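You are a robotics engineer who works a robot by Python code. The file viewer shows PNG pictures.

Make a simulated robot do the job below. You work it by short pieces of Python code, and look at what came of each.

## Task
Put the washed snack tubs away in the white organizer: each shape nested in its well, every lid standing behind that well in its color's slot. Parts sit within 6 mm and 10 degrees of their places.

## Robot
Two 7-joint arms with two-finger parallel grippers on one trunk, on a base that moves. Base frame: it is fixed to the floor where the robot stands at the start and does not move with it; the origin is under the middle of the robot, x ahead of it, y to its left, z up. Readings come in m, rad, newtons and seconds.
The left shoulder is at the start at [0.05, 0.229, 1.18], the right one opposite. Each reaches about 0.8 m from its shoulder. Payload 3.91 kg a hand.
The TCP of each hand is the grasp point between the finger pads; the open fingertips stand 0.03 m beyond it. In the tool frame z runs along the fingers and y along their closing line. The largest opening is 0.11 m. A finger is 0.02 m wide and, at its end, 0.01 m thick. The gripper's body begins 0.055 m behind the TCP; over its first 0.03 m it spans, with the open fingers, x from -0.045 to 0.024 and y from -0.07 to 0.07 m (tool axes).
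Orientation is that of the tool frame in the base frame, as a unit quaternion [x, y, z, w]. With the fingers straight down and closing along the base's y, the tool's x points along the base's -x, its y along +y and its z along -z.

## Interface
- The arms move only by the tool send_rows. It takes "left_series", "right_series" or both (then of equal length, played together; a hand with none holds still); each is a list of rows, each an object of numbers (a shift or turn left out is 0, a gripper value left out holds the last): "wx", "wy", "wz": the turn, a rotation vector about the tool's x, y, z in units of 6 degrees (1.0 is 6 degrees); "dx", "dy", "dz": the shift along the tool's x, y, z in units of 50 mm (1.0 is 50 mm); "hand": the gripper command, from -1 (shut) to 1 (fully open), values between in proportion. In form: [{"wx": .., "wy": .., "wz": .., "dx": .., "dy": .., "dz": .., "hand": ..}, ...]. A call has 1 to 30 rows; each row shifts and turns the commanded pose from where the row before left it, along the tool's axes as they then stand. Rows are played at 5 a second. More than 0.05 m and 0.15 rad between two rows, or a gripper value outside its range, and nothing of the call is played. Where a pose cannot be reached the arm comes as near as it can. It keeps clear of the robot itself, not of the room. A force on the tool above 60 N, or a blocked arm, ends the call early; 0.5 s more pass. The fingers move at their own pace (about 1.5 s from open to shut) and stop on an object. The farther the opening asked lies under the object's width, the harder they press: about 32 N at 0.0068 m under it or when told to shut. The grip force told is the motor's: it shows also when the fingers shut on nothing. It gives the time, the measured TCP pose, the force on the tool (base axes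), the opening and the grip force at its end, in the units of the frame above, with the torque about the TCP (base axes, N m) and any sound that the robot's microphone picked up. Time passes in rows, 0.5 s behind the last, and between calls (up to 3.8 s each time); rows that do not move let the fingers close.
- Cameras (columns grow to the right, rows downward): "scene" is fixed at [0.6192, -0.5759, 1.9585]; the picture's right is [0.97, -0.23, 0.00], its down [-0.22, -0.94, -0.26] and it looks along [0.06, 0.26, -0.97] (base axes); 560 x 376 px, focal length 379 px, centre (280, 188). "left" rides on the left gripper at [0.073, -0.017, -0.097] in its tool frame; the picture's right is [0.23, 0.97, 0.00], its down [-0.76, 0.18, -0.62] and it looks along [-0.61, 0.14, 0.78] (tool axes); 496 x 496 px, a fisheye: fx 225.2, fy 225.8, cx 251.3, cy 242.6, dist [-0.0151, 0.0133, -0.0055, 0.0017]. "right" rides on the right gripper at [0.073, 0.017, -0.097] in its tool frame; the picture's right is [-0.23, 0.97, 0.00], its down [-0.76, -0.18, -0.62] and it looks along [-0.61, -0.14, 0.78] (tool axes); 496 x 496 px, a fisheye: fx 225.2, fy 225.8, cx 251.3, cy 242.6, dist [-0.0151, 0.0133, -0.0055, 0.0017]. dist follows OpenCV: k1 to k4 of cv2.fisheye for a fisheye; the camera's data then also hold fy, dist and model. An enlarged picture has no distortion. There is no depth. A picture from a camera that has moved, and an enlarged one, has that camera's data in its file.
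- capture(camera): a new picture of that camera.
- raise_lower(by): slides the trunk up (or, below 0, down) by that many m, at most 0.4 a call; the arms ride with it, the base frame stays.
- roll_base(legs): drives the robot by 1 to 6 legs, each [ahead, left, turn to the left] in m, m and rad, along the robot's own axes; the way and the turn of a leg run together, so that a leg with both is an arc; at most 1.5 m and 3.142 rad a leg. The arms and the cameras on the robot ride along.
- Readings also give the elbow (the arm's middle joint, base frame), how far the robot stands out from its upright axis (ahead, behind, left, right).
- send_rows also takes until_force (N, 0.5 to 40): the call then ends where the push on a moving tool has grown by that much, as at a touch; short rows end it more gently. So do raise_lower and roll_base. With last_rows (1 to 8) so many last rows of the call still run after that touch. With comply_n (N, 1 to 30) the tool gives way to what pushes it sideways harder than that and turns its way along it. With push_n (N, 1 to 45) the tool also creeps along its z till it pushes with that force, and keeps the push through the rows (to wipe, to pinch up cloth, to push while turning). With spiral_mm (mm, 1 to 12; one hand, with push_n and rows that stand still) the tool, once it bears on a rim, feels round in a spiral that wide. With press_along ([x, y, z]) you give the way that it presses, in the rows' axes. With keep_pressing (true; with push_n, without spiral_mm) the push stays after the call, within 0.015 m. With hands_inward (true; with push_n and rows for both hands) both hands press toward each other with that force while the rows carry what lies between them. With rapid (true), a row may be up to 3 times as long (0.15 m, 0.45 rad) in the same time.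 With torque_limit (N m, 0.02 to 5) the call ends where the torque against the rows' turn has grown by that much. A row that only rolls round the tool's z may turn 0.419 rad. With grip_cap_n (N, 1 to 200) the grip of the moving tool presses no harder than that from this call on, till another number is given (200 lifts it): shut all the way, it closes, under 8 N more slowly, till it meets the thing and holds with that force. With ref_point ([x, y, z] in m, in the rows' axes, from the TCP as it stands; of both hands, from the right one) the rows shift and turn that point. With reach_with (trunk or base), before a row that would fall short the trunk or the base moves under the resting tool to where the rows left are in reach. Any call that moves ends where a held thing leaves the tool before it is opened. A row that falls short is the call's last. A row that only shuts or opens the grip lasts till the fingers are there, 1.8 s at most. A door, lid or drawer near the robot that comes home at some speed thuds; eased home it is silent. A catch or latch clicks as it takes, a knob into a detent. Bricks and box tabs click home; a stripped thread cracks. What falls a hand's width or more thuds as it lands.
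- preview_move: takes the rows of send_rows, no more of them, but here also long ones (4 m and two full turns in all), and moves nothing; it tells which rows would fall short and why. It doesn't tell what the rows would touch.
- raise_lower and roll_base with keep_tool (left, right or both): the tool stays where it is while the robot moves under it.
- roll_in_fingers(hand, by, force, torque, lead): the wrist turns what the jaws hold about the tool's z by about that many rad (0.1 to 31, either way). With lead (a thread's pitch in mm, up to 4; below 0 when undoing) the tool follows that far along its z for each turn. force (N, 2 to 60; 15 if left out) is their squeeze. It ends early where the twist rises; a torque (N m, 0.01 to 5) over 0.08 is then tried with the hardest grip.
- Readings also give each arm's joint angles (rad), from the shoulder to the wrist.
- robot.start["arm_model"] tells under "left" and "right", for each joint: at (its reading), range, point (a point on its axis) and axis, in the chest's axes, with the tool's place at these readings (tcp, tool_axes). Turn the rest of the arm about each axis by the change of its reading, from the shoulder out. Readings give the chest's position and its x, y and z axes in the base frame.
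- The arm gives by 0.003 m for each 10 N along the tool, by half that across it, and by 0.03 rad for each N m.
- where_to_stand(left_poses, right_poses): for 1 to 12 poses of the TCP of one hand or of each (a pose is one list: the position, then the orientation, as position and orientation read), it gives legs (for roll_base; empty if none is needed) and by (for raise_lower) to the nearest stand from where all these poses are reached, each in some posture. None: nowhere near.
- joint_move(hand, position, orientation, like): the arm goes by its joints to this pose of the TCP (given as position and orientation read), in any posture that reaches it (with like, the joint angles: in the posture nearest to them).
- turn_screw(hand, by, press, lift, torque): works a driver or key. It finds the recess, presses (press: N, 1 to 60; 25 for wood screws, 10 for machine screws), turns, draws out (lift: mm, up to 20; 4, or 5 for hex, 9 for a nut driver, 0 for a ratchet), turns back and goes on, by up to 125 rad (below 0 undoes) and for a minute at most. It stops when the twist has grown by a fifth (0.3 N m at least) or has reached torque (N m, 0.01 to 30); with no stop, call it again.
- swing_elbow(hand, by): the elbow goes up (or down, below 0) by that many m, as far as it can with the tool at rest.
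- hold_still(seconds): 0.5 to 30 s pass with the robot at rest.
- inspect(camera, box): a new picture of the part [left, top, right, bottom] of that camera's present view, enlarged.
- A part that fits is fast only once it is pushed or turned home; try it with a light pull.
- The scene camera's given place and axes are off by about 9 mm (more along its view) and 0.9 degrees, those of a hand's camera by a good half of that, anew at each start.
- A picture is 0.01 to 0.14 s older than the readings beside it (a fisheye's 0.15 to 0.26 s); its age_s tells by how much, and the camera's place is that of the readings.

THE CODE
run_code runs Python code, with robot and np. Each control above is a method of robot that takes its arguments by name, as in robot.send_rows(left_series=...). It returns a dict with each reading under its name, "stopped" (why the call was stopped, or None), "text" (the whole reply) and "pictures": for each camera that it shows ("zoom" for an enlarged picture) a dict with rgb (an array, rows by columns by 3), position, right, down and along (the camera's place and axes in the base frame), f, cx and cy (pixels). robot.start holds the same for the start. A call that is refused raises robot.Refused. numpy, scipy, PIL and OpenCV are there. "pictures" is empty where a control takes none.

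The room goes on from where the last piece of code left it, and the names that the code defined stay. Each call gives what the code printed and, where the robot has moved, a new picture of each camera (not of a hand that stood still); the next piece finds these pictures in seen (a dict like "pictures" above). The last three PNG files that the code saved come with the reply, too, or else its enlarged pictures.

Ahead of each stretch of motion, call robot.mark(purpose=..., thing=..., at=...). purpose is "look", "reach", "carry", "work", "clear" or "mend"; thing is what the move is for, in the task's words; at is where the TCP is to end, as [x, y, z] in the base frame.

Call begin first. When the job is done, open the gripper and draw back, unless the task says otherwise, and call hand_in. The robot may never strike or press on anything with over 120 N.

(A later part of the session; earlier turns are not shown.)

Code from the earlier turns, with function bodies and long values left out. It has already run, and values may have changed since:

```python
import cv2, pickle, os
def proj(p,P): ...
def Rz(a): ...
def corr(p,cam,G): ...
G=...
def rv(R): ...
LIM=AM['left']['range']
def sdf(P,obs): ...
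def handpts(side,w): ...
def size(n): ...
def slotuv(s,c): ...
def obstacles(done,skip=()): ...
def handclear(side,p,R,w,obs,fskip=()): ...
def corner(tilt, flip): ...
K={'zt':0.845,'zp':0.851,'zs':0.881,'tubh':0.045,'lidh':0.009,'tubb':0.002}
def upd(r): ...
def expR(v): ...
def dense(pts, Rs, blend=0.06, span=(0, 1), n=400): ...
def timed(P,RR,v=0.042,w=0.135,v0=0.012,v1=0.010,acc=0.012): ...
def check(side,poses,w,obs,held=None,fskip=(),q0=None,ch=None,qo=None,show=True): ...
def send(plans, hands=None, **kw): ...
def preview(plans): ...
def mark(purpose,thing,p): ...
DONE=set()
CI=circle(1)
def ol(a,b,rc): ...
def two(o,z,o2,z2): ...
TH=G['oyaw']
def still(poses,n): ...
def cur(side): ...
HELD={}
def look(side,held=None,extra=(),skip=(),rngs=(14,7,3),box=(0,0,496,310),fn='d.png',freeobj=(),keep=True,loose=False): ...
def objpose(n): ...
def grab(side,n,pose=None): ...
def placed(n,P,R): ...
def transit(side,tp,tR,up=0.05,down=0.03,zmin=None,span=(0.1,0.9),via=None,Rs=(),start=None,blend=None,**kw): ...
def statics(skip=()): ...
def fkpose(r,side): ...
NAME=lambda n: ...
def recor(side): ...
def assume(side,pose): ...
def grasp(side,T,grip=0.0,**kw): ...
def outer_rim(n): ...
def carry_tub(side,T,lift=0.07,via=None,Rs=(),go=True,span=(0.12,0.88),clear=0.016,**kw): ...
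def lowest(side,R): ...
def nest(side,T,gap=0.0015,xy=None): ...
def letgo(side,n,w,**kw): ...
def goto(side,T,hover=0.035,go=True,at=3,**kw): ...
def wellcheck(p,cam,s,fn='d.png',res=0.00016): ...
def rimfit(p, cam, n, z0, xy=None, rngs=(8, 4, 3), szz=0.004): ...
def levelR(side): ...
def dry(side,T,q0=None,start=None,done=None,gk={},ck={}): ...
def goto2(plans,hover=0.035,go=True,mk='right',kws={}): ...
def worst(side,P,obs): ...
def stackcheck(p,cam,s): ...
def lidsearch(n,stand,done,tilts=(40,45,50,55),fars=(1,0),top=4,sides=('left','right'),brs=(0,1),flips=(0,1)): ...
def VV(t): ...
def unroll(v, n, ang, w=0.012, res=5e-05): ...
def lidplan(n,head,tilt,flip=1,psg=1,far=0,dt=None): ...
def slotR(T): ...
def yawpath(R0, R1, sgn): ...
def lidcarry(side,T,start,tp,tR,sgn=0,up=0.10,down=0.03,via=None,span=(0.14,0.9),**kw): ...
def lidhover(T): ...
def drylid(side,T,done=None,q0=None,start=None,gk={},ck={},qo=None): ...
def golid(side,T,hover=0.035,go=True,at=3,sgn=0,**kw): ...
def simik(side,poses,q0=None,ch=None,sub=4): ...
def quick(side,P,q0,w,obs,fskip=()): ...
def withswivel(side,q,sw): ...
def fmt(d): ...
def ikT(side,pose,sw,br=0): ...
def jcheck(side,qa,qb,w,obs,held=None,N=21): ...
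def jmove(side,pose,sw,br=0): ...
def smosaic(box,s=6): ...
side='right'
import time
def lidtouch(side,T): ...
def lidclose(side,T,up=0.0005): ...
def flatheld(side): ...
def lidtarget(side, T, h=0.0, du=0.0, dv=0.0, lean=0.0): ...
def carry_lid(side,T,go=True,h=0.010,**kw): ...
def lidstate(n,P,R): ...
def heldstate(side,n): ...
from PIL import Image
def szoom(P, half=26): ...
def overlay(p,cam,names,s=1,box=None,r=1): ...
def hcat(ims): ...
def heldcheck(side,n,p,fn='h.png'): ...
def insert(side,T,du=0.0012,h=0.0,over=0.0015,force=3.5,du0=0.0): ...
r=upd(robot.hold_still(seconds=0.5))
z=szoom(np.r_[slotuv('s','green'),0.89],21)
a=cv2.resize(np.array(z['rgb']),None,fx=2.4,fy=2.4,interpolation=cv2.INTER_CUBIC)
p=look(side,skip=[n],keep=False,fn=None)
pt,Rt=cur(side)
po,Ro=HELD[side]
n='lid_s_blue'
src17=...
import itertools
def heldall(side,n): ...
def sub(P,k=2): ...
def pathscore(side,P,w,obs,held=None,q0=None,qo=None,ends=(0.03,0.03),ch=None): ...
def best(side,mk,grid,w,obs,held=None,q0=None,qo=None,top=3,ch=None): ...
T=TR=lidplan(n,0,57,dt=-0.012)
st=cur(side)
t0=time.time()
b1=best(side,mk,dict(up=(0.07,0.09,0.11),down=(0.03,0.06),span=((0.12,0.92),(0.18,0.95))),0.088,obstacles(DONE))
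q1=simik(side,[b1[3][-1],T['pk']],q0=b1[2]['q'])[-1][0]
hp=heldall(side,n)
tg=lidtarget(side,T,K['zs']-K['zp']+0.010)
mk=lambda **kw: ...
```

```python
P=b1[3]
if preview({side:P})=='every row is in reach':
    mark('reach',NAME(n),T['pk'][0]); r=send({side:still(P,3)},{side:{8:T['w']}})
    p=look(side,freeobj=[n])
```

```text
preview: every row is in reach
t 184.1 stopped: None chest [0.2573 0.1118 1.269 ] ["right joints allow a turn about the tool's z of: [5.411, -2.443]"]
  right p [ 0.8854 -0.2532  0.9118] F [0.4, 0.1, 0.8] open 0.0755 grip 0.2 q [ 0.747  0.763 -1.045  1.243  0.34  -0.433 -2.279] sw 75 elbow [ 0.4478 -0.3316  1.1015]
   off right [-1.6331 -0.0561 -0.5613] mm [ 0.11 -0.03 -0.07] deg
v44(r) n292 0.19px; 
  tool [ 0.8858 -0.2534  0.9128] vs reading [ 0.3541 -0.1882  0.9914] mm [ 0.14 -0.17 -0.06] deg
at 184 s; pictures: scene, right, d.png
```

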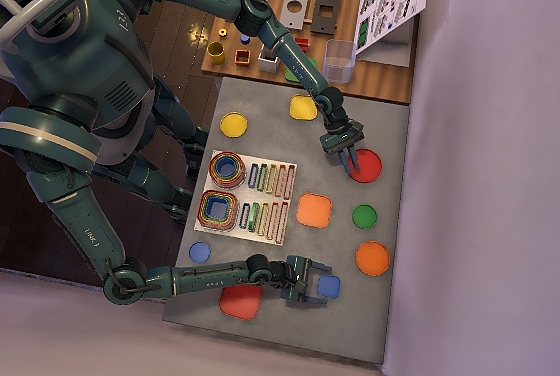

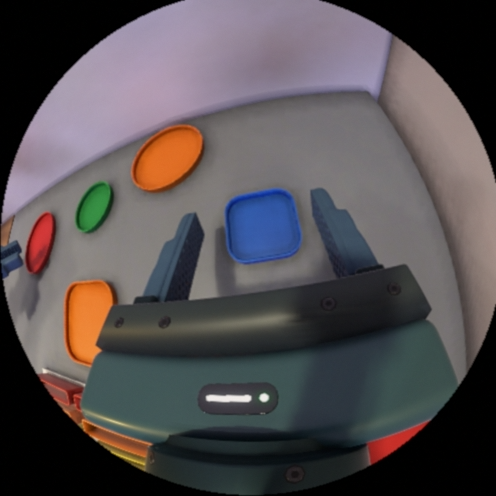

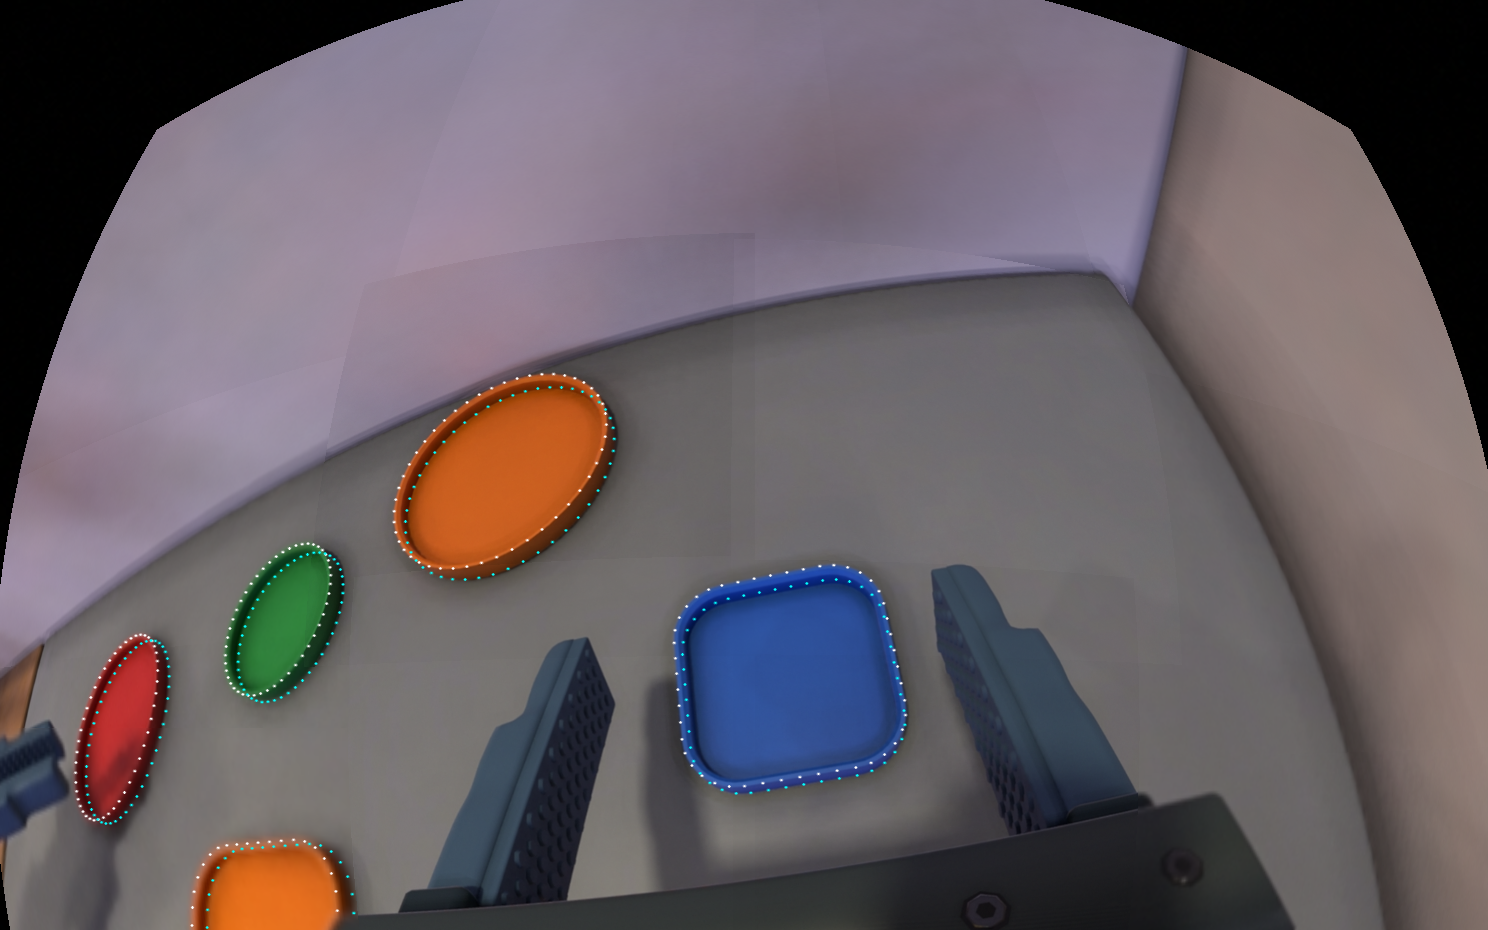

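```python
src18='''
def lidgrasp(side,T,gap=0.0,fn='d.png'):
    n=T['n']; T.update(lidplan(n,*T['args'])); tp,tR=T['pk']; p,R=cur(side)
    tp=tp+[0,0,gap-(0.001 if T['grip']=='span' else 0)]
    P=timed(*dense([p,tp+[0,0,0.55*(p[2]-tp[2])],tp],[R,tR],blend=0.012,span=(0,0.5),n=100),v=0.010,acc=0.002,v0=0.005,v1=0.0015)
    mark('reach',NAME(n),tp); N=len(P)-1
    r=send({side:still(P,2)},{side:{N+1:0.0}})
    print('   opening',r[side+'_opening'],'lid',2*size(n)[0])
    r=upd(robot.hold_still(seconds=0.5)); print('   mean F',Rz(-TH)@r[side+'_mean force'])
    assume(side,(tp,tR)); grab(side,n)
    p=look(side,held=n,keep=False,fn=fn); flatheld(side); T['H0']=HELD[side]
    pt,Rt=cur(side); print('   corner height %.1f mm'%(((pt+Rt@corner(np.radians(T['args'][1]),1))[2]-K['zt'])*1000)); return p
'''
exec(src18)
p=lidgrasp(side,T,gap=0.0)
hp=heldall(side,n); tg=lidtarget(side,T,K['zs']-K['zp']+0.010,du=-0.0005); st=cur(side)
mk=lambda **kw: lidcarry(side,T,st,*tg,sgn=1,**kw)
x,y,z=tg[0]
b2=best(side,mk,dict(up=(0.08,0.11),down=(0.02,0.04,0.075),span=((0.12,0.7),(0.12,0.88)),via=(None,[(x+0.01,-0.21,z+0.04)],[(x+0.04,-0.22,z+0.04),(x,-0.17,z+0.03)])),0.0614,obstacles(DONE,[n]),held=hp,top=6)
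```

```text
t 187.1 stopped: None chest [0.2549 0.1114 1.2696] ["right joints allow a turn about the tool's z of: [6.283, -2.618]"]
  right p [ 0.8871 -0.2531  0.8765] F [0.5, 0.7, 0.8] open 0.0609 grip 31.9 q [ 0.703  0.688 -1.009  1.117  0.293 -0.358 -2.304] sw 73 elbow [ 0.4482 -0.3119  1.0874]
   off right [0.4212 0.3118 0.1387] mm [-0.32  0.04  0.08] deg
   opening 0.0609 lid 0.06142746170055963
   mean F [ 0.0858 -0.1266  0.46  ]
v45(r) n210 0.21px; 
  tool [ 0.8871 -0.2536  0.8775] vs reading [-0.0927 -0.3954  0.9938] mm [ 0.11 -0.04  0.  ] deg
v45(r) n76 0.07px; 
  held: change [-0.3735  0.0882 -0.5174] mm [ 0.28 -0.28  0.08] deg; sd [ 0.2  0.1  0.4 10.5 10.6  8.6] 
  at [ 0.9179 -0.2537  0.852 ] normal [-0.003  -0.0018  1.    ] xaxis [ 1.     -0.0012  0.003 ]
   corner height 1.1 mm
  34.8 {'up': 0.11, 'down': 0.075, 'span': (0.12, 0.88), 'via': None} N 29 cl 0.022 body 0.018 arm 0.043 tor 0.027 oth 0.220 jm 0.099 err 0.000 sw 0.762
  36.8 {'up': 0.11, 'down': 0.075, 'span': (0.12, 0.7), 'via': None} N 31 cl 0.023 body 0.018 arm 0.047 tor 0.029 oth 0.202 jm 0.099 err 0.000 sw 1.539
  38.9 {'up': 0.08, 'down': 0.075, 'span': (0.12, 0.88), 'via': None} N 29 cl 0.021 body 0.018 arm 0.043 tor 0.007 oth 0.211 jm 0.099 err 0.000 sw -3.621
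  38.9 {'up': 0.08, 'down': 0.075, 'span': (0.12, 0.7), 'via': None} N 31 cl 0.021 body 0.018 arm 0.047 tor 0.012 oth 0.203 jm 0.099 err 0.000 sw -2.646
  40.0 {'up': 0.11, 'down': 0.075, 'span': (0.12, 0.7), 'via': [(np.float64(0.6334937441820235), -0.21, np.float64(0.9974381206250341))]} N 32 cl 0.024 body 0.018 arm 0.040 tor 0.048 oth 0.220 jm 0.077 err 0.000 sw 8.291
  40.0 {'up': 0.08, 'down': 0.075, 'span': (0.12, 0.7), 'via': [(np.float64(0.6334937441820235), -0.21, np.float64(0.9974381206250341))]} N 32 cl 0.023 body 0.018 arm 0.038 tor 0.039 oth 0.219 jm 0.076 err 0.000 sw 5.017
at 188 s; pictures: scene, right, d.png
```

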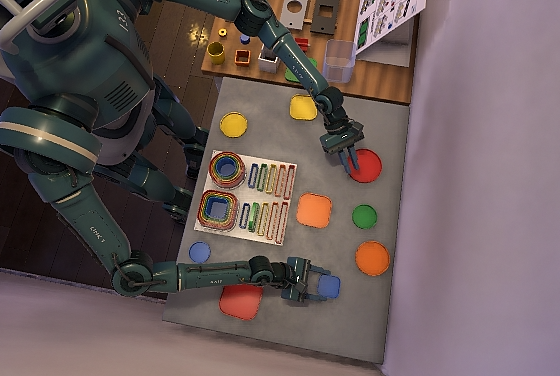

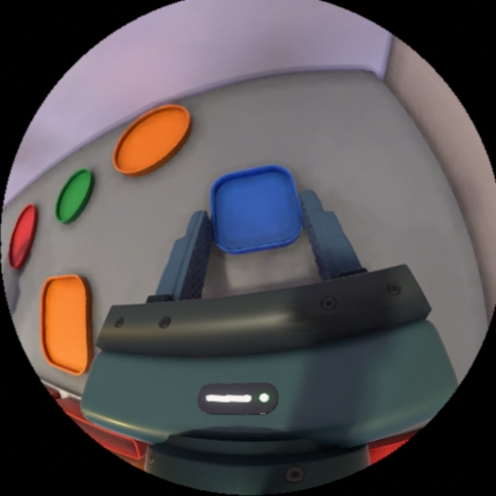

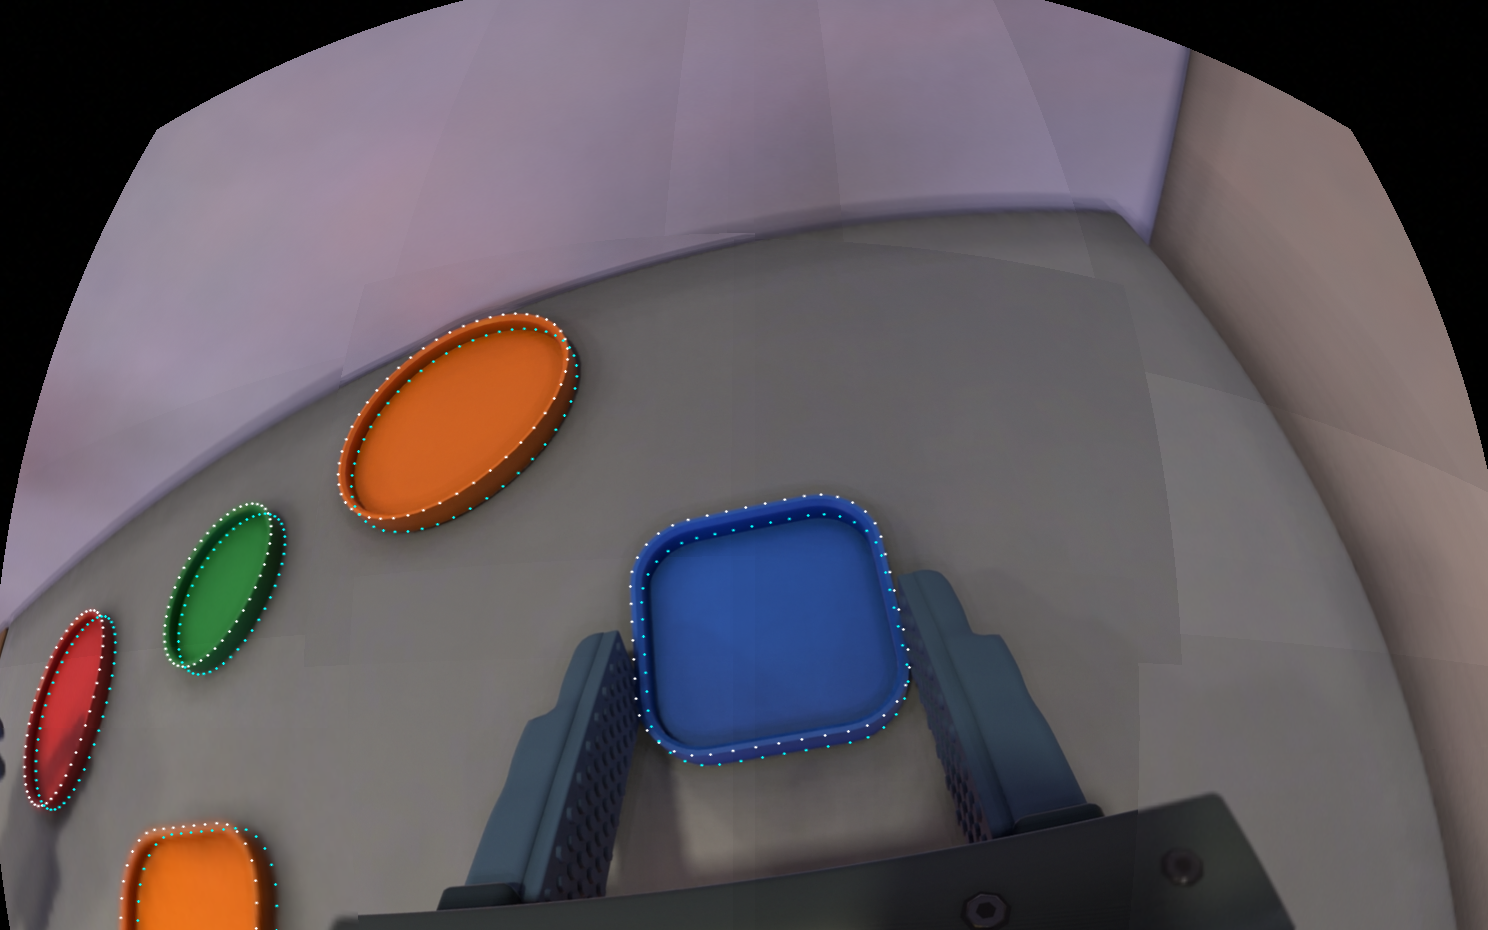

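```python
def docarry(side,T,P):
    n=T['n']
    if preview({side:P})!='every row is in reach': return None
    mark('carry',NAME(n),lidtarget(side,T)[0]); r=send({side:still(P,3)})
    if r['stopped']: return r
    p=look(side,skip=[n],fn=None); heldcheck(side,n,p); T['view']=p; return r
r=docarry(side,T,b2[3])
```

```text
preview: every row is in reach
t 194.3 stopped: None chest [0.2554 0.1119 1.2698] ["right joints allow a turn about the tool's z of: [0.175, -5.061]"]
  right p [ 0.6238 -0.1011  0.9553] F [-0.4, -0.5, 0.4] open 0.0609 grip 31.3 q [-0.161  0.035 -0.14   2.34  -0.035 -1.604  0.073] sw 1 elbow [ 0.2631 -0.128   0.9616]
   off right [ 0.2951  0.2687 -2.1381] mm [-0.01  0.17  0.11] deg
v45(r) n481 0.55px; 
  tool [ 0.6226 -0.1012  0.9556] vs reading [-1.2235 -0.0749  0.3419] mm [-0.01 -0.08  0.06] deg
lid_s_blue: centre du -1.5 dv 0.2 dz 35.7 mm | lean 0.1 yaw 0.2 deg | foot du -1.5 | roll -0.0
at 194 s; pictures: scene, right, h.png
```

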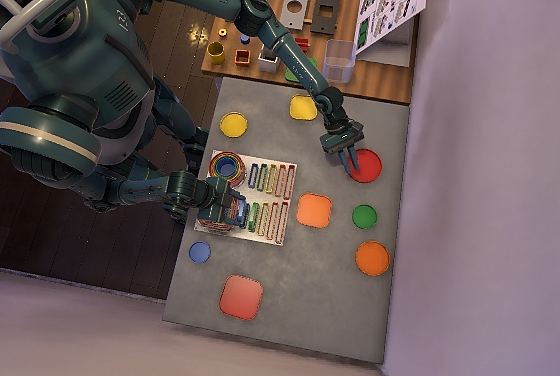

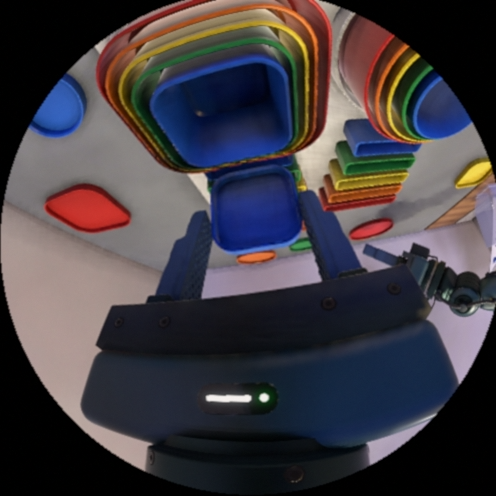

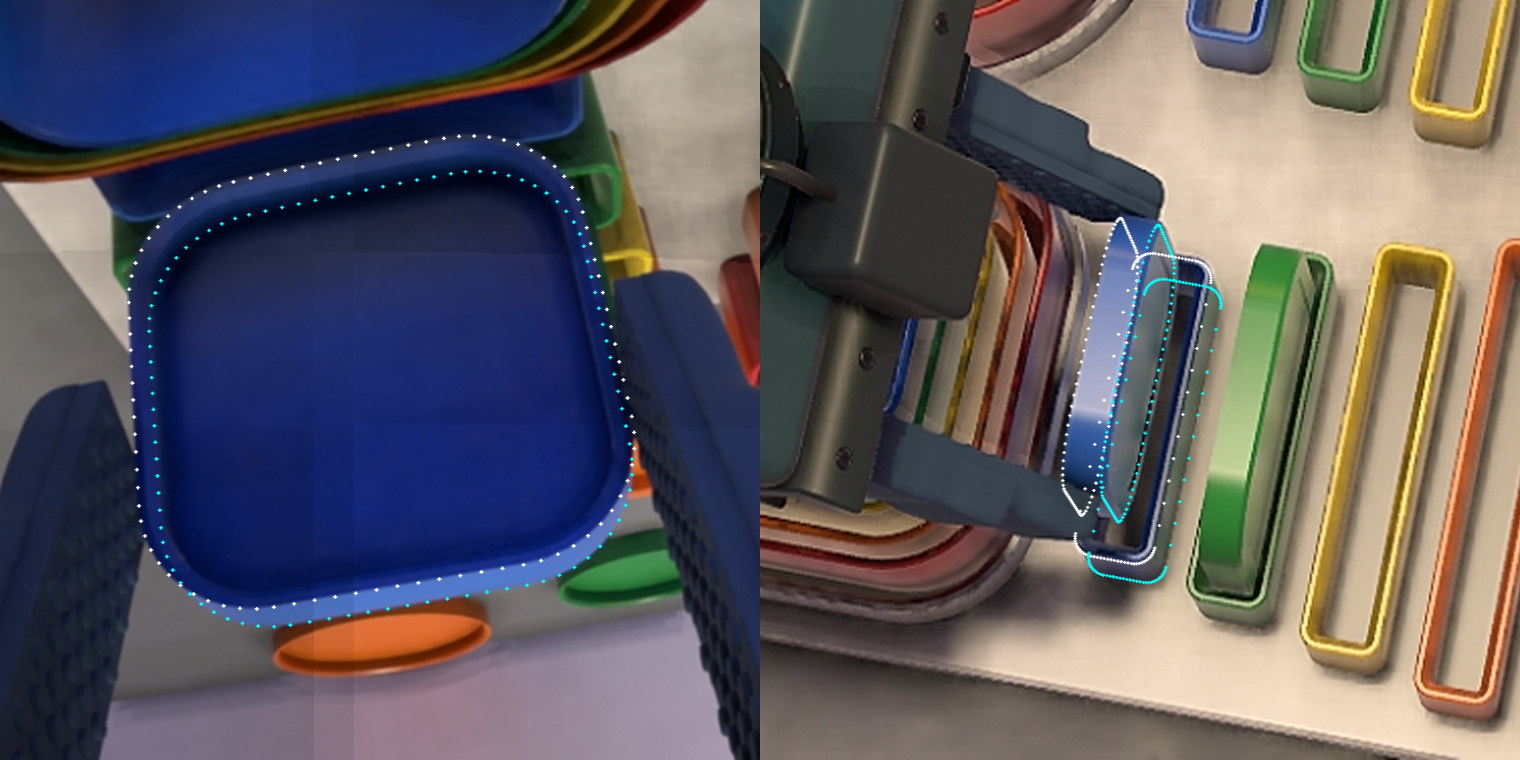

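```python
src19='''
def prof(z,c,zz,half=0.016,vs=np.linspace(-0.007,0.007,15)):
    q=corr(z,'scene',G); us=np.arange(-half,half,0.0001); Q=Rz(G['oyaw']-TH); o=0
    for v in vs:
        P=(np.c_[us,np.full(len(us),v),np.zeros(len(us))]@Q.T+np.r_[c,zz])@Rz(TH).T; U=proj(q,P).astype(np.float32)
        o=o+cv2.remap(np.array(z['rgb']),U[None,:,0],U[None,:,1],cv2.INTER_CUBIC)[0].astype(float)
    return us*1000,o/len(vs)
def plotprof(rows,fn='p.png'):
    W=1280;H=170; im=np.full((H*len(rows),W,3),255,np.uint8)
    for j,(lab,us,pr,marks) in enumerate(rows):
        X=lambda u:int(round((u+16)*40)); y0=j*H
        im[y0+140:y0+168]=cv2.resize(pr[None].clip(0,255).astype(np.uint8),(W,28),interpolation=cv2.INTER_LINEAR)
        for u in range(-16,16): cv2.line(im,(X(u),y0),(X(u),y0+140),(225,225,225) if u%5 else (170,170,170),1)
        for m in marks: cv2.line(im,(X(m),y0),(X(m),y0+168),(0,0,0),1)
        for k,col in enumerate(((255,0,0),(0,160,0),(0,0,255))): cv2.polylines(im,[np.c_[(us+16)*40,y0+138-pr[:,k]*0.52].astype(np.int32)],False,col,1,cv2.LINE_AA)
        cv2.putText(im,lab,(5,y0+15),0,0.55,(0,0,0),1)
    Image.fromarray(im).save(fn)
def acrosscheck(side,n,refs=(),PR=None):
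    if PR is None: pt,Rt=cur(side); po,Ro=HELD[side]; PR=(pt+Rt@po,Rt@Ro)
    C,lean,yaw=lidstate(n,*PR); a,rc=size(n); c=slotuv(*n.split('_')[1:]); z=szoom(np.r_[c,0.9],26); top=K['zp']+C[2]+a; ut=(C[0]+a*np.sin(lean))*1000
    rows=[(n+' top',*prof(z,c+[0,C[1]],top),(ut-4.25,ut+4.25)),('its slot',*prof(z,c,K['zs']),(-9.3,-7.25,7.25,9.3))]
    for s in refs: rows.append((s,*prof(z,slotuv(*s.split('_')),K['zs']),(-9.3,-7.25,7.25,9.3)))
    plotprof(rows); return z
'''
exec(src19)
z=acrosscheck(side,n,refs=('s_green','s_yellow','s_orange'))
```

```text
lid_s_blue: centre du -1.5 dv 0.2 dz 35.7 mm | lean 0.1 yaw 0.2 deg | foot du -1.5 | roll -0.0
at 194 s; pictures: p.png
```

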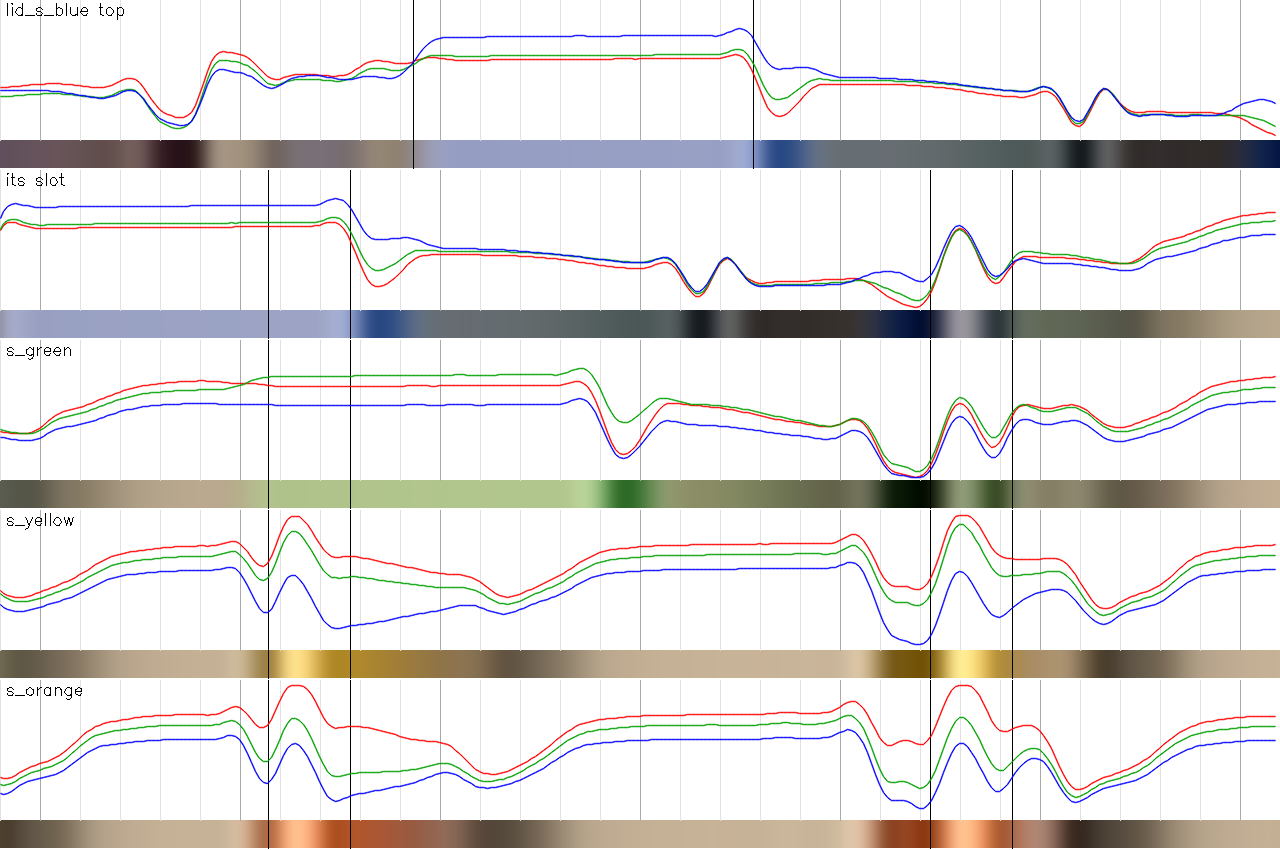

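```python
r=insert(side,T,du=-0.0009,du0=-0.0009,h=0.0015,over=0.0,force=4.5)
r=upd(robot.hold_still(seconds=0.5)); print('mean F',Rz(-TH)@r['right_mean force'],'M',Rz(-TH)@r['right_moment'])
p=look(side,skip=[n],keep=False,fn=None); heldcheck(side,n,p)
```

```text
t 196.7 stopped: None chest [0.2554 0.1119 1.2698] ["right joints allow a turn about the tool's z of: [0.175, -5.061]"]
  right p [ 0.6243 -0.1016  0.9222] F [0.3, 0.4, -0.1] open 0.0609 grip 32.0 q [-0.216  0.044 -0.141  2.264 -0.037 -1.47   0.08 ] sw 1 elbow [ 0.2442 -0.1256  0.9596]
   off right [ 1.2432 -0.2605  0.7616] mm [-0.05  0.16  0.22] deg
lid_s_blue: centre du -0.9 dv -0.3 dz 2.6 mm | lean -0.0 yaw -0.0 deg | foot du -0.9 | roll 0.0
mean F [ 0.292  -0.3328  0.08  ] M [0.0184 0.0078 0.04  ]
v46(r) n350 0.60px; 
  tool [ 0.6236 -0.1007  0.9223] vs reading [-0.5685  0.8261  0.2254] mm [-0.01 -0.13 -0.06] deg
lid_s_blue: centre du -0.4 dv 0.7 dz 2.4 mm | lean 0.1 yaw 0.2 deg | foot du -0.4 | roll -0.1
at 197 s; pictures: scene, right, h.png
```

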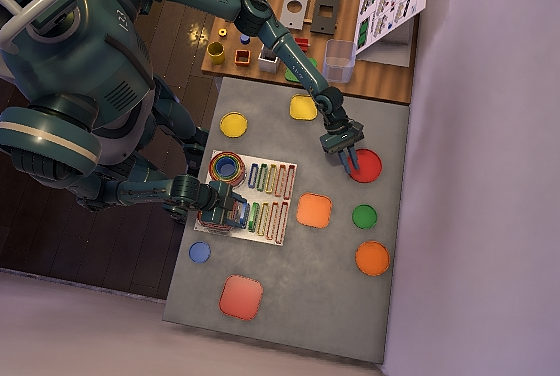

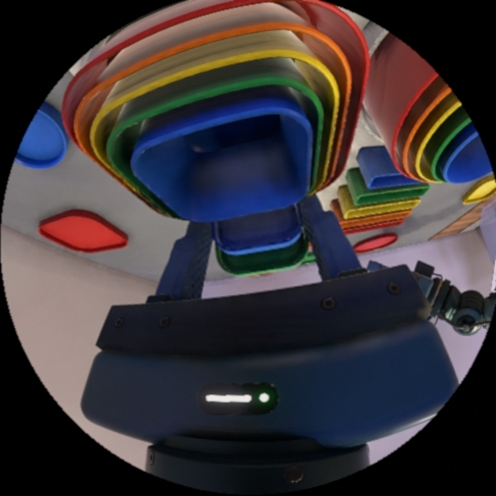

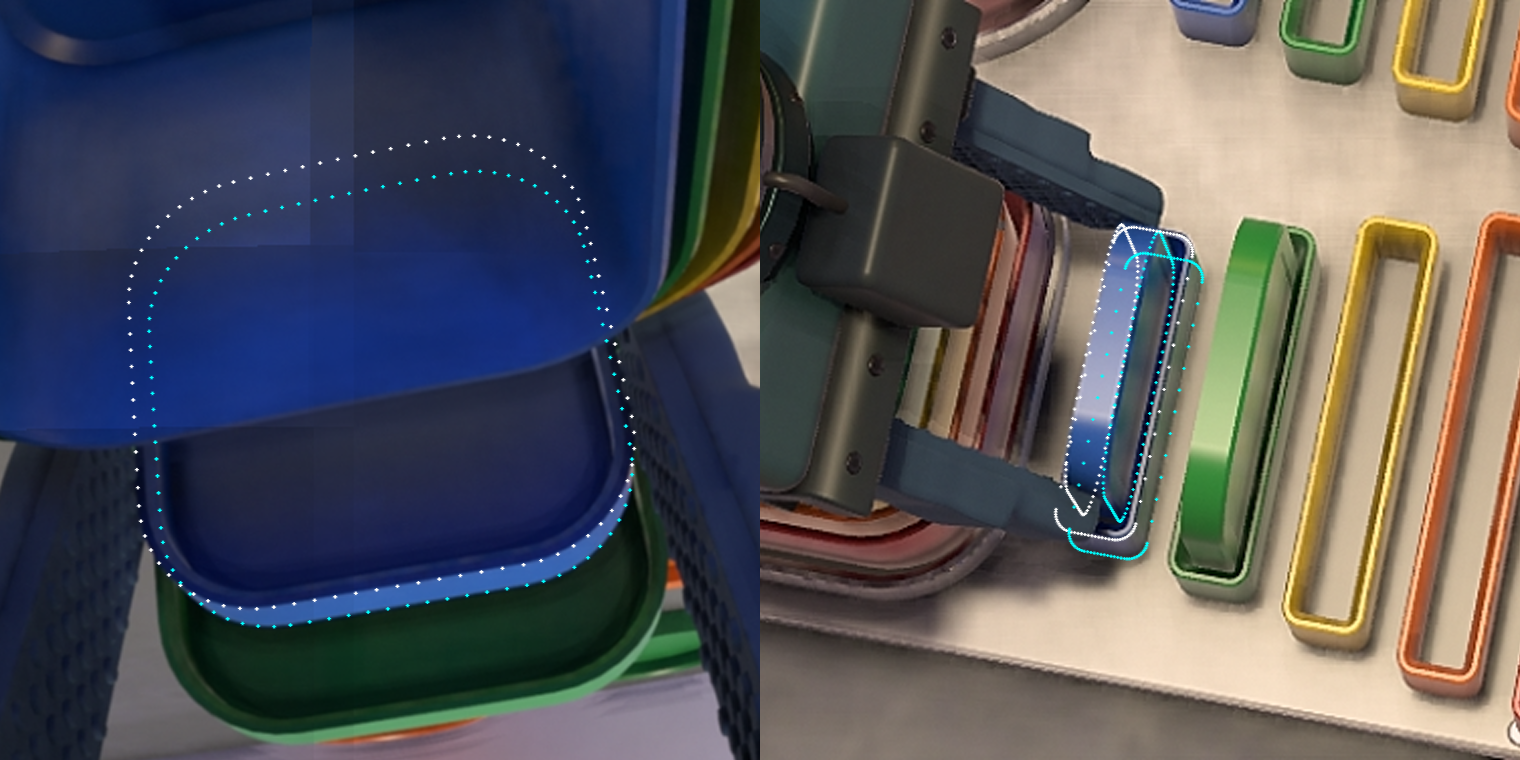

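```python
def release_lid(side,T,w=None,settle=True):
    n=T['n']; pt,Rt=cur(side); po,Ro=HELD[side]; P=pt+Rt@po; R=Rt@Ro
    r=letgo(side,n,w or T['w']); a,rc=size(n); P[2]=K['zp']+a; placed(n,P,R); return P,R
PR=release_lid(side,T,0.075)
z=acrosscheck(side,n,refs=('s_green','s_yellow'),PR=PR)
n='lid_r_blue'
for th in (45,48,52,55):
    T=lidplan(n,70,th)
    print(th,handclear(side,*T['pk'],T['w'],obstacles(DONE,[n]),('table',)))
    for h in (0,0.004,0.008,0.012): print('   ',h,handclear(side,T['pl'][0]+[0,0,h],T['pl'][1],0.062,obstacles(DONE,[n])))
```

```text
t 197.8 stopped: None chest [0.2554 0.1119 1.2698] ["right joints allow a turn about the tool's z of: [0.175, -5.061]"]
  right p [ 0.6243 -0.1015  0.9221] F [-0.8, 0.4, 0.6] open 0.0747 grip 0.1 q [-0.216  0.042 -0.141  2.264 -0.037 -1.471  0.08 ] sw 1 elbow [ 0.2442 -0.1256  0.9596]
lid_s_blue: centre du -0.4 dv 0.7 dz 0.0 mm | lean 0.1 yaw 0.2 deg | foot du -0.4 | roll -0.1
45 (np.float64(0.03641119448682051), 'table', np.float64(0.030808817794915913), 'plate')
    0 (np.float64(0.00392541561469506), 'tub_r_blue', np.float64(-0.0044243173107326355), 'slot_r_blue')
    0.004 (np.float64(0.007925415614695064), 'tub_r_blue', np.float64(-0.002907836594431057), 'slot_r_blue')
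    0.008 (np.float64(0.011925415614695067), 'tub_r_blue', np.float64(0.0010921634055689466), 'slot_r_blue')
    0.012 (np.float64(0.01592541561469507), 'tub_r_blue', np.float64(0.001947991051224127), 'slot_r_blue')
48 (np.float64(0.0286829857409197), 'wallR', np.float64(0.03174825425248393), 'plate')
    0 (np.float64(0.008283517369681026), 'tub_r_blue', np.float64(-0.004424317310732594), 'slot_r_blue')
    0.004 (np.float64(0.01228351736968103), 'tub_r_blue', np.float64(-0.002524396800031581), 'slot_r_blue')
    0.008 (np.float64(0.016283517369681033), 'tub_r_blue', np.float64(0.0014756031999684227), 'slot_r_blue')
    0.012 (np.float64(0.020283517369681037), 'tub_r_blue', np.float64(0.0026974999966978917), 'slot_r_blue')
52 (np.float64(0.01889850228732031), 'wallR', np.float64(0.033050209200266356), 'plate')
    0 (np.float64(0.013922306023497422), 'tub_r_blue', np.float64(-0.00424733248360897), 'slot_r_blue')
    0.004 (np.float64(0.017922306023497425), 'tub_r_blue', np.float64(-0.001982471182004897), 'slot_r_blue')
    0.008 (np.float64(0.02192230602349743), 'tub_r_blue', np.float64(0.0020175288179951067), 'slot_r_blue')
    0.012 (np.float64(0.025922306023497432), 'tub_r_blue', np.float64(0.00363277505245819), 'slot_r_blue')
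55 (np.float64(0.012058396558942745), 'wallR', np.float64(0.034056866297446683), 'plate')
    0 (np.float64(0.018007361194306237), 'tub_r_blue', np.float64(-0.003907834041872662), 'slot_r_blue')
    0.004 (np.float64(0.02200736119430624), 'tub_r_blue', np.float64(-0.0015544666545797003), 'slot_r_blue')
    0.008 (np.float64(0.026007361194306244), 'tub_r_blue', np.float64(0.002445533345420303), 'slot_r_blue')
    0.012 (np.float64(0.030007361194306248), 'tub_r_blue', np.float64(0.0043420894958466575), 'slot_r_blue')
at 198 s; pictures: scene, right, p.png
```

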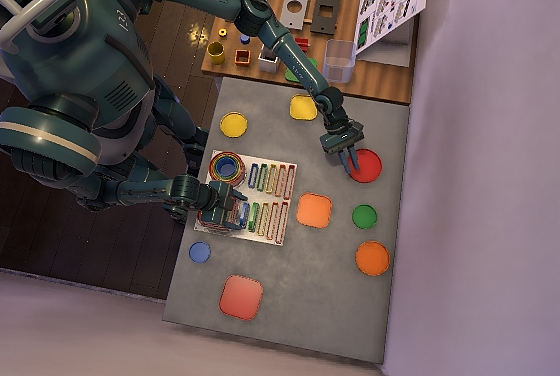

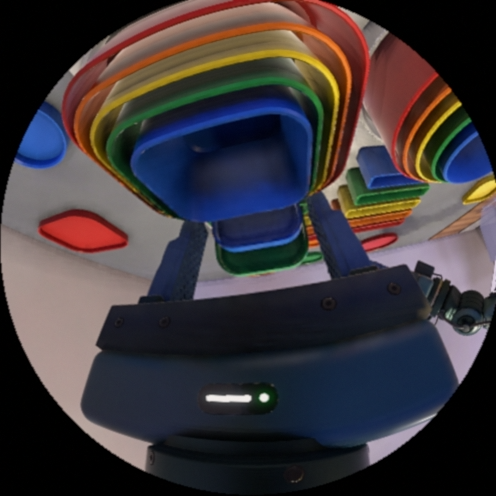

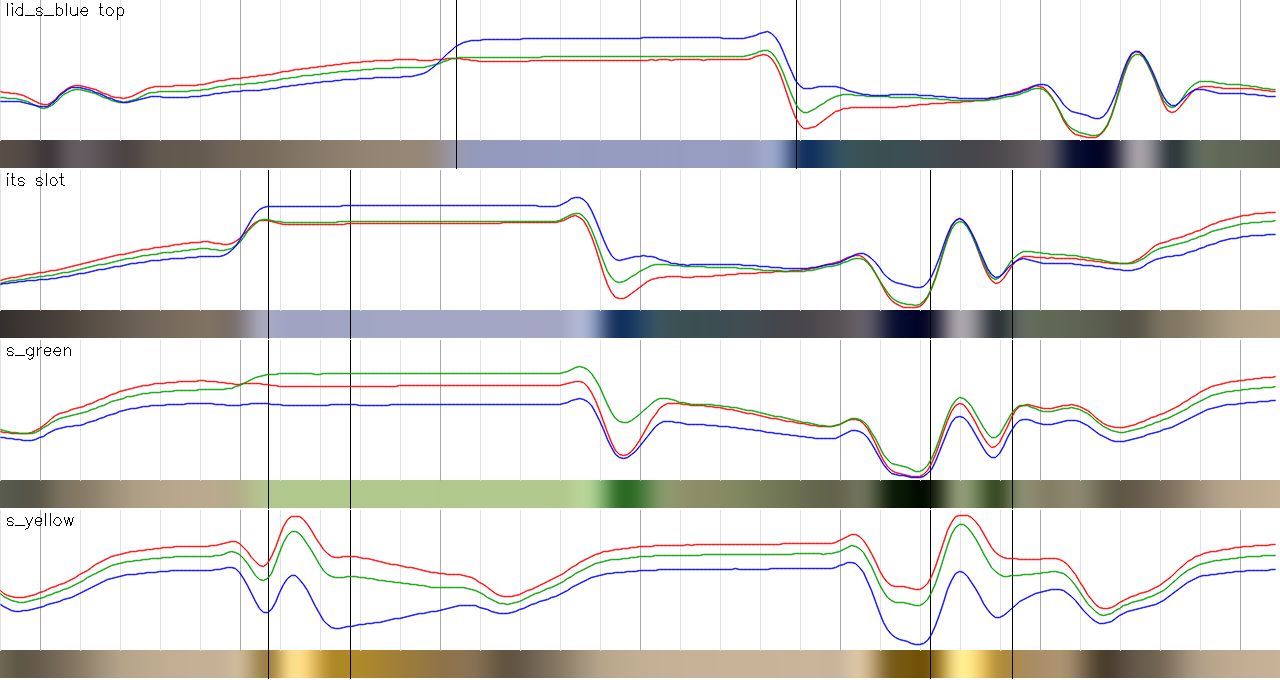

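```python
st=cur(side); obs=obstacles(DONE)
for hd,th in ((30,48),(45,48),(55,48),(65,48),(45,52)):
    T=lidplan(n,hd,th,dt=0.0); print('==',hd,th,handclear(side,*T['pk'],T['w'],obstacles(DONE,[n]),('table',)))
    mk=lambda sgn,**kw: transit(side,T['pk'][0]+[0,0,0.035],T['pk'][1],start=st,Rs=yawpath(st[1],T['pk'][1],sgn),w=0.14,**kw)
    b1=best(side,mk,dict(sgn=(1,-1),up=(0.08,),down=(0.06,),span=((0.2,0.85),)),0.075,obs,top=2)
    q1=simik(side,[b1[3][-1],T['pk']],q0=b1[2]['q'])[-1][0]; print('   q at pick',q1.round(2))
    grab(side,n,T['pk']); hp=heldall(side,n); tg=lidtarget(side,T,K['zs']-K['zp']+0.010)
    mk=lambda **kw: lidcarry(side,T,T['pk'],*tg,**kw)
    b2=best(side,mk,dict(sgn=(1,-1),up=(0.15,),down=(0.06,),span=((0.15,0.85),)),0.0614,obstacles(DONE,[n]),held=hp,q0=q1,top=2)
```

```text
== 30 48 (np.float64(0.03282058593514397), 'table', np.float64(0.015153894663220702), 'plate')
  58.0 {'sgn': 1, 'up': 0.08, 'down': 0.06, 'span': (0.2, 0.85)} N 26 cl 0.030 body 0.037 arm 0.100 tor -0.055 oth 0.226 jm 0.030 err 0.000 sw -6.894
  151.7 {'sgn': -1, 'up': 0.08, 'down': 0.06, 'span': (0.2, 0.85)} N 32 cl 0.021 body 0.037 arm -0.041 tor 0.026 oth 0.226 jm 0.030 err 0.030 sw 111.748
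   q at pick [-0.11 -0.33  1.04  2.09  0.78 -1.76  1.65]
  97.7 {'sgn': -1, 'up': 0.15, 'down': 0.06, 'span': (0.15, 0.85)} N 27 cl 0.044 body 0.033 arm 0.100 tor -0.061 oth 0.161 jm 0.031 err 0.037 sw 20.005
  467.5 {'sgn': 1, 'up': 0.15, 'down': 0.06, 'span': (0.15, 0.85)} N 33 cl 0.043 body 0.033 arm 0.074 tor -0.061 oth 0.268 jm -0.452 err 0.352 sw -107.790
== 45 48 (np.float64(0.03195063613594418), 'table', np.float64(0.019145939657273445), 'plate')
  42.3 {'sgn': 1, 'up': 0.08, 'down': 0.06, 'span': (0.2, 0.85)} N 25 cl 0.029 body 0.037 arm 0.068 tor -0.006 oth 0.226 jm 0.030 err 0.000 sw 7.661
  183.8 {'sgn': -1, 'up': 0.08, 'down': 0.06, 'span': (0.2, 0.85)} N 33 cl 0.020 body 0.037 arm -0.043 tor 0.026 oth 0.226 jm 0.030 err 0.058 sw 99.368
   q at pick [-0.21 -0.09  0.86  1.99  0.96 -1.79  1.66]
  65.1 {'sgn': -1, 'up': 0.15, 'down': 0.06, 'span': (0.15, 0.85)} N 26 cl 0.045 body 0.032 arm 0.068 tor 0.006 oth 0.161 jm 0.030 err 0.026 sw 29.070
  338.5 {'sgn': 1, 'up': 0.15, 'down': 0.06, 'span': (0.15, 0.85)} N 34 cl 0.045 body 0.032 arm -0.046 tor -0.090 oth 0.177 jm 0.031 err 0.181 sw -32.540
== 55 48 (np.float64(0.03195063613594418), 'table', np.float64(0.023584733048762636), 'plate')
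  37.8 {'sgn': 1, 'up': 0.08, 'down': 0.06, 'span': (0.2, 0.85)} N 24 cl 0.029 body 0.037 arm 0.050 tor 0.006 oth 0.226 jm 0.030 err 0.000 sw 15.260
  120.6 {'sgn': -1, 'up': 0.08, 'down': 0.06, 'span': (0.2, 0.85)} N 34 cl 0.020 body 0.037 arm -0.024 tor 0.026 oth 0.226 jm 0.034 err 0.013 sw 94.516
   q at pick [-0.23  0.06  0.76  1.91  1.07 -1.81  1.63]
  56.2 {'sgn': -1, 'up': 0.15, 'down': 0.06, 'span': (0.15, 0.85)} N 25 cl 0.044 body 0.032 arm 0.050 tor 0.039 oth 0.161 jm 0.030 err 0.020 sw 32.613
  202.9 {'sgn': 1, 'up': 0.15, 'down': 0.06, 'span': (0.15, 0.85)} N 35 cl 0.045 body 0.032 arm 0.035 tor -0.093 oth 0.157 jm 0.025 err 0.124 sw -33.414
== 65 48 (np.float64(0.03155025039149444), 'wallR', np.float64(0.03026165272818447), 'plate')
  35.7 {'sgn': 1, 'up': 0.08, 'down': 0.06, 'span': (0.2, 0.85)} N 23 cl 0.029 body 0.032 arm 0.037 tor 0.009 oth 0.226 jm 0.030 err 0.000 sw 22.211
  130.8 {'sgn': -1, 'up': 0.08, 'down': 0.06, 'span': (0.2, 0.85)} N 35 cl 0.021 body 0.032 arm -0.036 tor 0.026 oth 0.226 jm 0.030 err 0.011 sw 110.571
   q at pick [-0.24  0.2   0.66  1.83  1.16 -1.83  1.58]
  49.7 {'sgn': -1, 'up': 0.15, 'down': 0.06, 'span': (0.15, 0.85)} N 24 cl 0.044 body 0.032 arm 0.037 tor 0.063 oth 0.161 jm 0.030 err 0.015 sw 35.016
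  210.8 {'sgn': 1, 'up': 0.15, 'down': 0.06, 'span': (0.15, 0.85)} N 36 cl 0.044 body 0.021 arm 0.010 tor -0.090 oth 0.178 jm 0.030 err 0.107 sw -32.313
== 45 52 (np.float64(0.025873409006769488), 'table', np.float64(0.020261729408515318), 'plate')
  42.1 {'sgn': 1, 'up': 0.08, 'down': 0.06, 'span': (0.2, 0.85)} N 25 cl 0.029 body 0.037 arm 0.060 tor -0.005 oth 0.226 jm 0.030 err 0.000 sw 6.858
  216.9 {'sgn': -1, 'up': 0.08, 'down': 0.06, 'span': (0.2, 0.85)} N 33 cl 0.020 body 0.037 arm -0.035 tor 0.026 oth 0.226 jm 0.031 err 0.100 sw 95.680
   q at pick [-0.19 -0.1   0.9   1.95  1.02 -1.81  1.61]
  59.3 {'sgn': -1, 'up': 0.15, 'down': 0.06, 'span': (0.15, 0.85)} N 26 cl 0.044 body 0.026 arm 0.060 tor 0.003 oth 0.161 jm 0.032 err 0.019 sw 30.228
  207.2 {'sgn': 1, 'up': 0.15, 'down': 0.06, 'span': (0.15, 0.85)} N 34 cl 0.045 body 0.026 arm 0.038 tor -0.097 oth 0.180 jm 0.030 err 0.129 sw -32.127
at 198 s; pictures: none, as the robot has not moved
```

```python
print(LIM.T)
for hd,th in ((65,48),(72,46)):
    T=lidplan(n,hd,th,dt=0.0); print('==',hd,th,handclear(side,*T['pk'],T['w'],obstacles(DONE,[n]),('table',)))
    mk=lambda **kw: transit(side,T['pk'][0]+[0,0,0.035],T['pk'][1],start=st,Rs=yawpath(st[1],T['pk'][1],1),w=0.14,**kw)
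    b1=best(side,mk,dict(up=(0.06,0.075),down=(0.02,0.04),span=((0.15,0.7),(0.2,0.85)),via=(None,[(0.64,-0.22,0.98)],[(0.68,-0.23,0.98)])),0.075,obs,top=3)
    check(side,b1[3],0.075,obs)
    q1=simik(side,[b1[3][-1],T['pk']],q0=b1[2]['q'])[-1][0]; print('   q at pick',q1.round(2))
    grab(side,n,T['pk']); hp=heldall(side,n); tg=lidtarget(side,T,K['zs']-K['zp']+0.010)
    mk=lambda **kw: lidcarry(side,T,T['pk'],*tg,sgn=-1,**kw)
    b2=best(side,mk,dict(up=(0.10,0.13),down=(0.04,0.06),span=((0.15,0.85),(0.3,0.92)),via=(None,[(0.66,-0.12,1.02)],[(0.70,-0.10,1.02)])),0.0614,obstacles(DONE,[n]),held=hp,q0=q1,top=3)
    check(side,b2[3],0.0614,obstacles(DONE,[n]),held=hp,q0=q1)
```

```text
[[-1.1519 -0.4014 -2.5656  0.0349 -2.8623 -2.0071 -3.002 ]
 [ 2.9671  2.5656  2.5656  2.5133  2.8623  2.0071  3.002 ]]
== 65 48 (np.float64(0.03155025039149444), 'wallR', np.float64(0.03026165272818447), 'plate')
  34.9 {'up': 0.075, 'down': 0.04, 'span': (0.15, 0.7), 'via': [(0.64, -0.22, 0.98)]} N 24 cl 0.026 body 0.032 arm 0.037 tor 0.016 oth 0.226 jm 0.031 err 0.000 sw 20.814
  35.0 {'up': 0.075, 'down': 0.02, 'span': (0.2, 0.85), 'via': [(0.68, -0.23, 0.98)]} N 24 cl 0.027 body 0.032 arm 0.037 tor 0.026 oth 0.226 jm 0.030 err 0.000 sw 18.655
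  35.1 {'up': 0.075, 'down': 0.02, 'span': (0.15, 0.7), 'via': [(0.64, -0.22, 0.98)]} N 24 cl 0.025 body 0.032 arm 0.037 tor 0.015 oth 0.226 jm 0.030 err 0.000 sw 19.033
right 24 rows | body 0.032 wallR@24 | fing 0.006 tub_s_red@0 | arm 0.037 wallR@24 | torso 0.016 @6 | other 0.226 @2 | jm 0.031 q6@21 | err 0.000
   swivel [0, 0, -5, 15, 17, 16, 14, 17, 20] 20 q_end [-0.21  0.2   0.69  1.92  1.19 -1.91  1.67]
   q at pick [-0.23  0.18  0.67  1.83  1.15 -1.84  1.57]
  34.9 {'up': 0.1, 'down': 0.04, 'span': (0.15, 0.85), 'via': [(0.66, -0.12, 1.02)]} N 24 cl 0.023 body 0.032 arm 0.037 tor 0.061 oth 0.160 jm 0.031 err 0.000 sw 33.025
  34.9 {'up': 0.13, 'down': 0.04, 'span': (0.15, 0.85), 'via': [(0.66, -0.12, 1.02)]} N 24 cl 0.023 body 0.032 arm 0.037 tor 0.061 oth 0.160 jm 0.031 err 0.000 sw 33.851
  35.0 {'up': 0.1, 'down': 0.06, 'span': (0.15, 0.85), 'via': [(0.66, -0.12, 1.02)]} N 24 cl 0.031 body 0.032 arm 0.037 tor 0.061 oth 0.159 jm 0.030 err 0.000 sw 35.167
right 24 rows | body 0.032 wallR@0 | fing 0.001 table@0 | arm 0.037 wallR@2 | torso 0.061 @0 | other 0.160 @22 | jm 0.031 q6@5 | err 0.000
   held 0 8 26 43 48 53 52 49 46 44 45 42 40 36 33 31 29 27 24 23 31 45 28 18 10
   swivel [21, 20, 21, 24, 29, 34, 38, 35, 33] 33 q_end [ 0.28  0.43 -1.05  2.21 -0.18 -1.59  1.04]
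== 72 46 (np.float64(0.029784164010408114), 'wallR', np.float64(0.03515076680144983), 'plate')
  34.2 {'up': 0.075, 'down': 0.02, 'span': (0.15, 0.7), 'via': [(0.64, -0.22, 0.98)]} N 23 cl 0.025 body 0.030 arm 0.035 tor 0.017 oth 0.226 jm 0.030 err 0.000 sw 24.420
  34.3 {'up': 0.075, 'down': 0.04, 'span': (0.15, 0.7), 'via': [(0.64, -0.22, 0.98)]} N 23 cl 0.026 body 0.030 arm 0.035 tor 0.018 oth 0.226 jm 0.030 err 0.000 sw 25.945
  35.1 {'up': 0.075, 'down': 0.04, 'span': (0.2, 0.85), 'via': None} N 22 cl 0.022 body 0.030 arm 0.035 tor 0.009 oth 0.226 jm 0.030 err 0.000 sw 25.485
right 23 rows | body 0.030 wallR@23 | fing 0.006 tub_s_red@0 | arm 0.035 wallR@23 | torso 0.017 @5 | other 0.226 @2 | jm 0.030 q6@8 | err 0.000
   swivel [0, 0, -6, 19, 21, 20, 18, 22] 24 q_end [-0.2   0.28  0.62  1.89  1.21 -1.93  1.64]
   q at pick [-0.22  0.27  0.59  1.8   1.17 -1.86  1.54]
  34.4 {'up': 0.1, 'down': 0.06, 'span': (0.3, 0.92), 'via': None} N 24 cl 0.023 body 0.030 arm 0.035 tor 0.068 oth 0.161 jm 0.038 err 0.000 sw 38.284
  34.5 {'up': 0.1, 'down': 0.06, 'span': (0.15, 0.85), 'via': [(0.7, -0.1, 1.02)]} N 24 cl 0.027 body 0.030 arm 0.035 tor 0.068 oth 0.152 jm 0.038 err 0.000 sw 37.213
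  34.8 {'up': 0.13, 'down': 0.06, 'span': (0.15, 0.85), 'via': [(0.66, -0.12, 1.02)]} N 24 cl 0.032 body 0.030 arm 0.035 tor 0.068 oth 0.159 jm 0.034 err 0.000 sw 36.653
right 24 rows | body 0.030 wallR@0 | fing 0.001 table@0 | arm 0.035 wallR@2 | torso 0.068 @22 | other 0.161 @22 | jm 0.038 q6@5 | err 0.000
   held 0 8 26 43 47 45 35 31 28 26 25 24 23 23 23 26 32 40 45 46 45 39 27 18 10
   swivel [25, 23, 23, 25, 28, 32, 35, 37, 38] 38 q_end [ 0.35  0.48 -1.15  2.21 -0.19 -1.58  1.14]
at 198 s; pictures: none, as the robot has not moved
```

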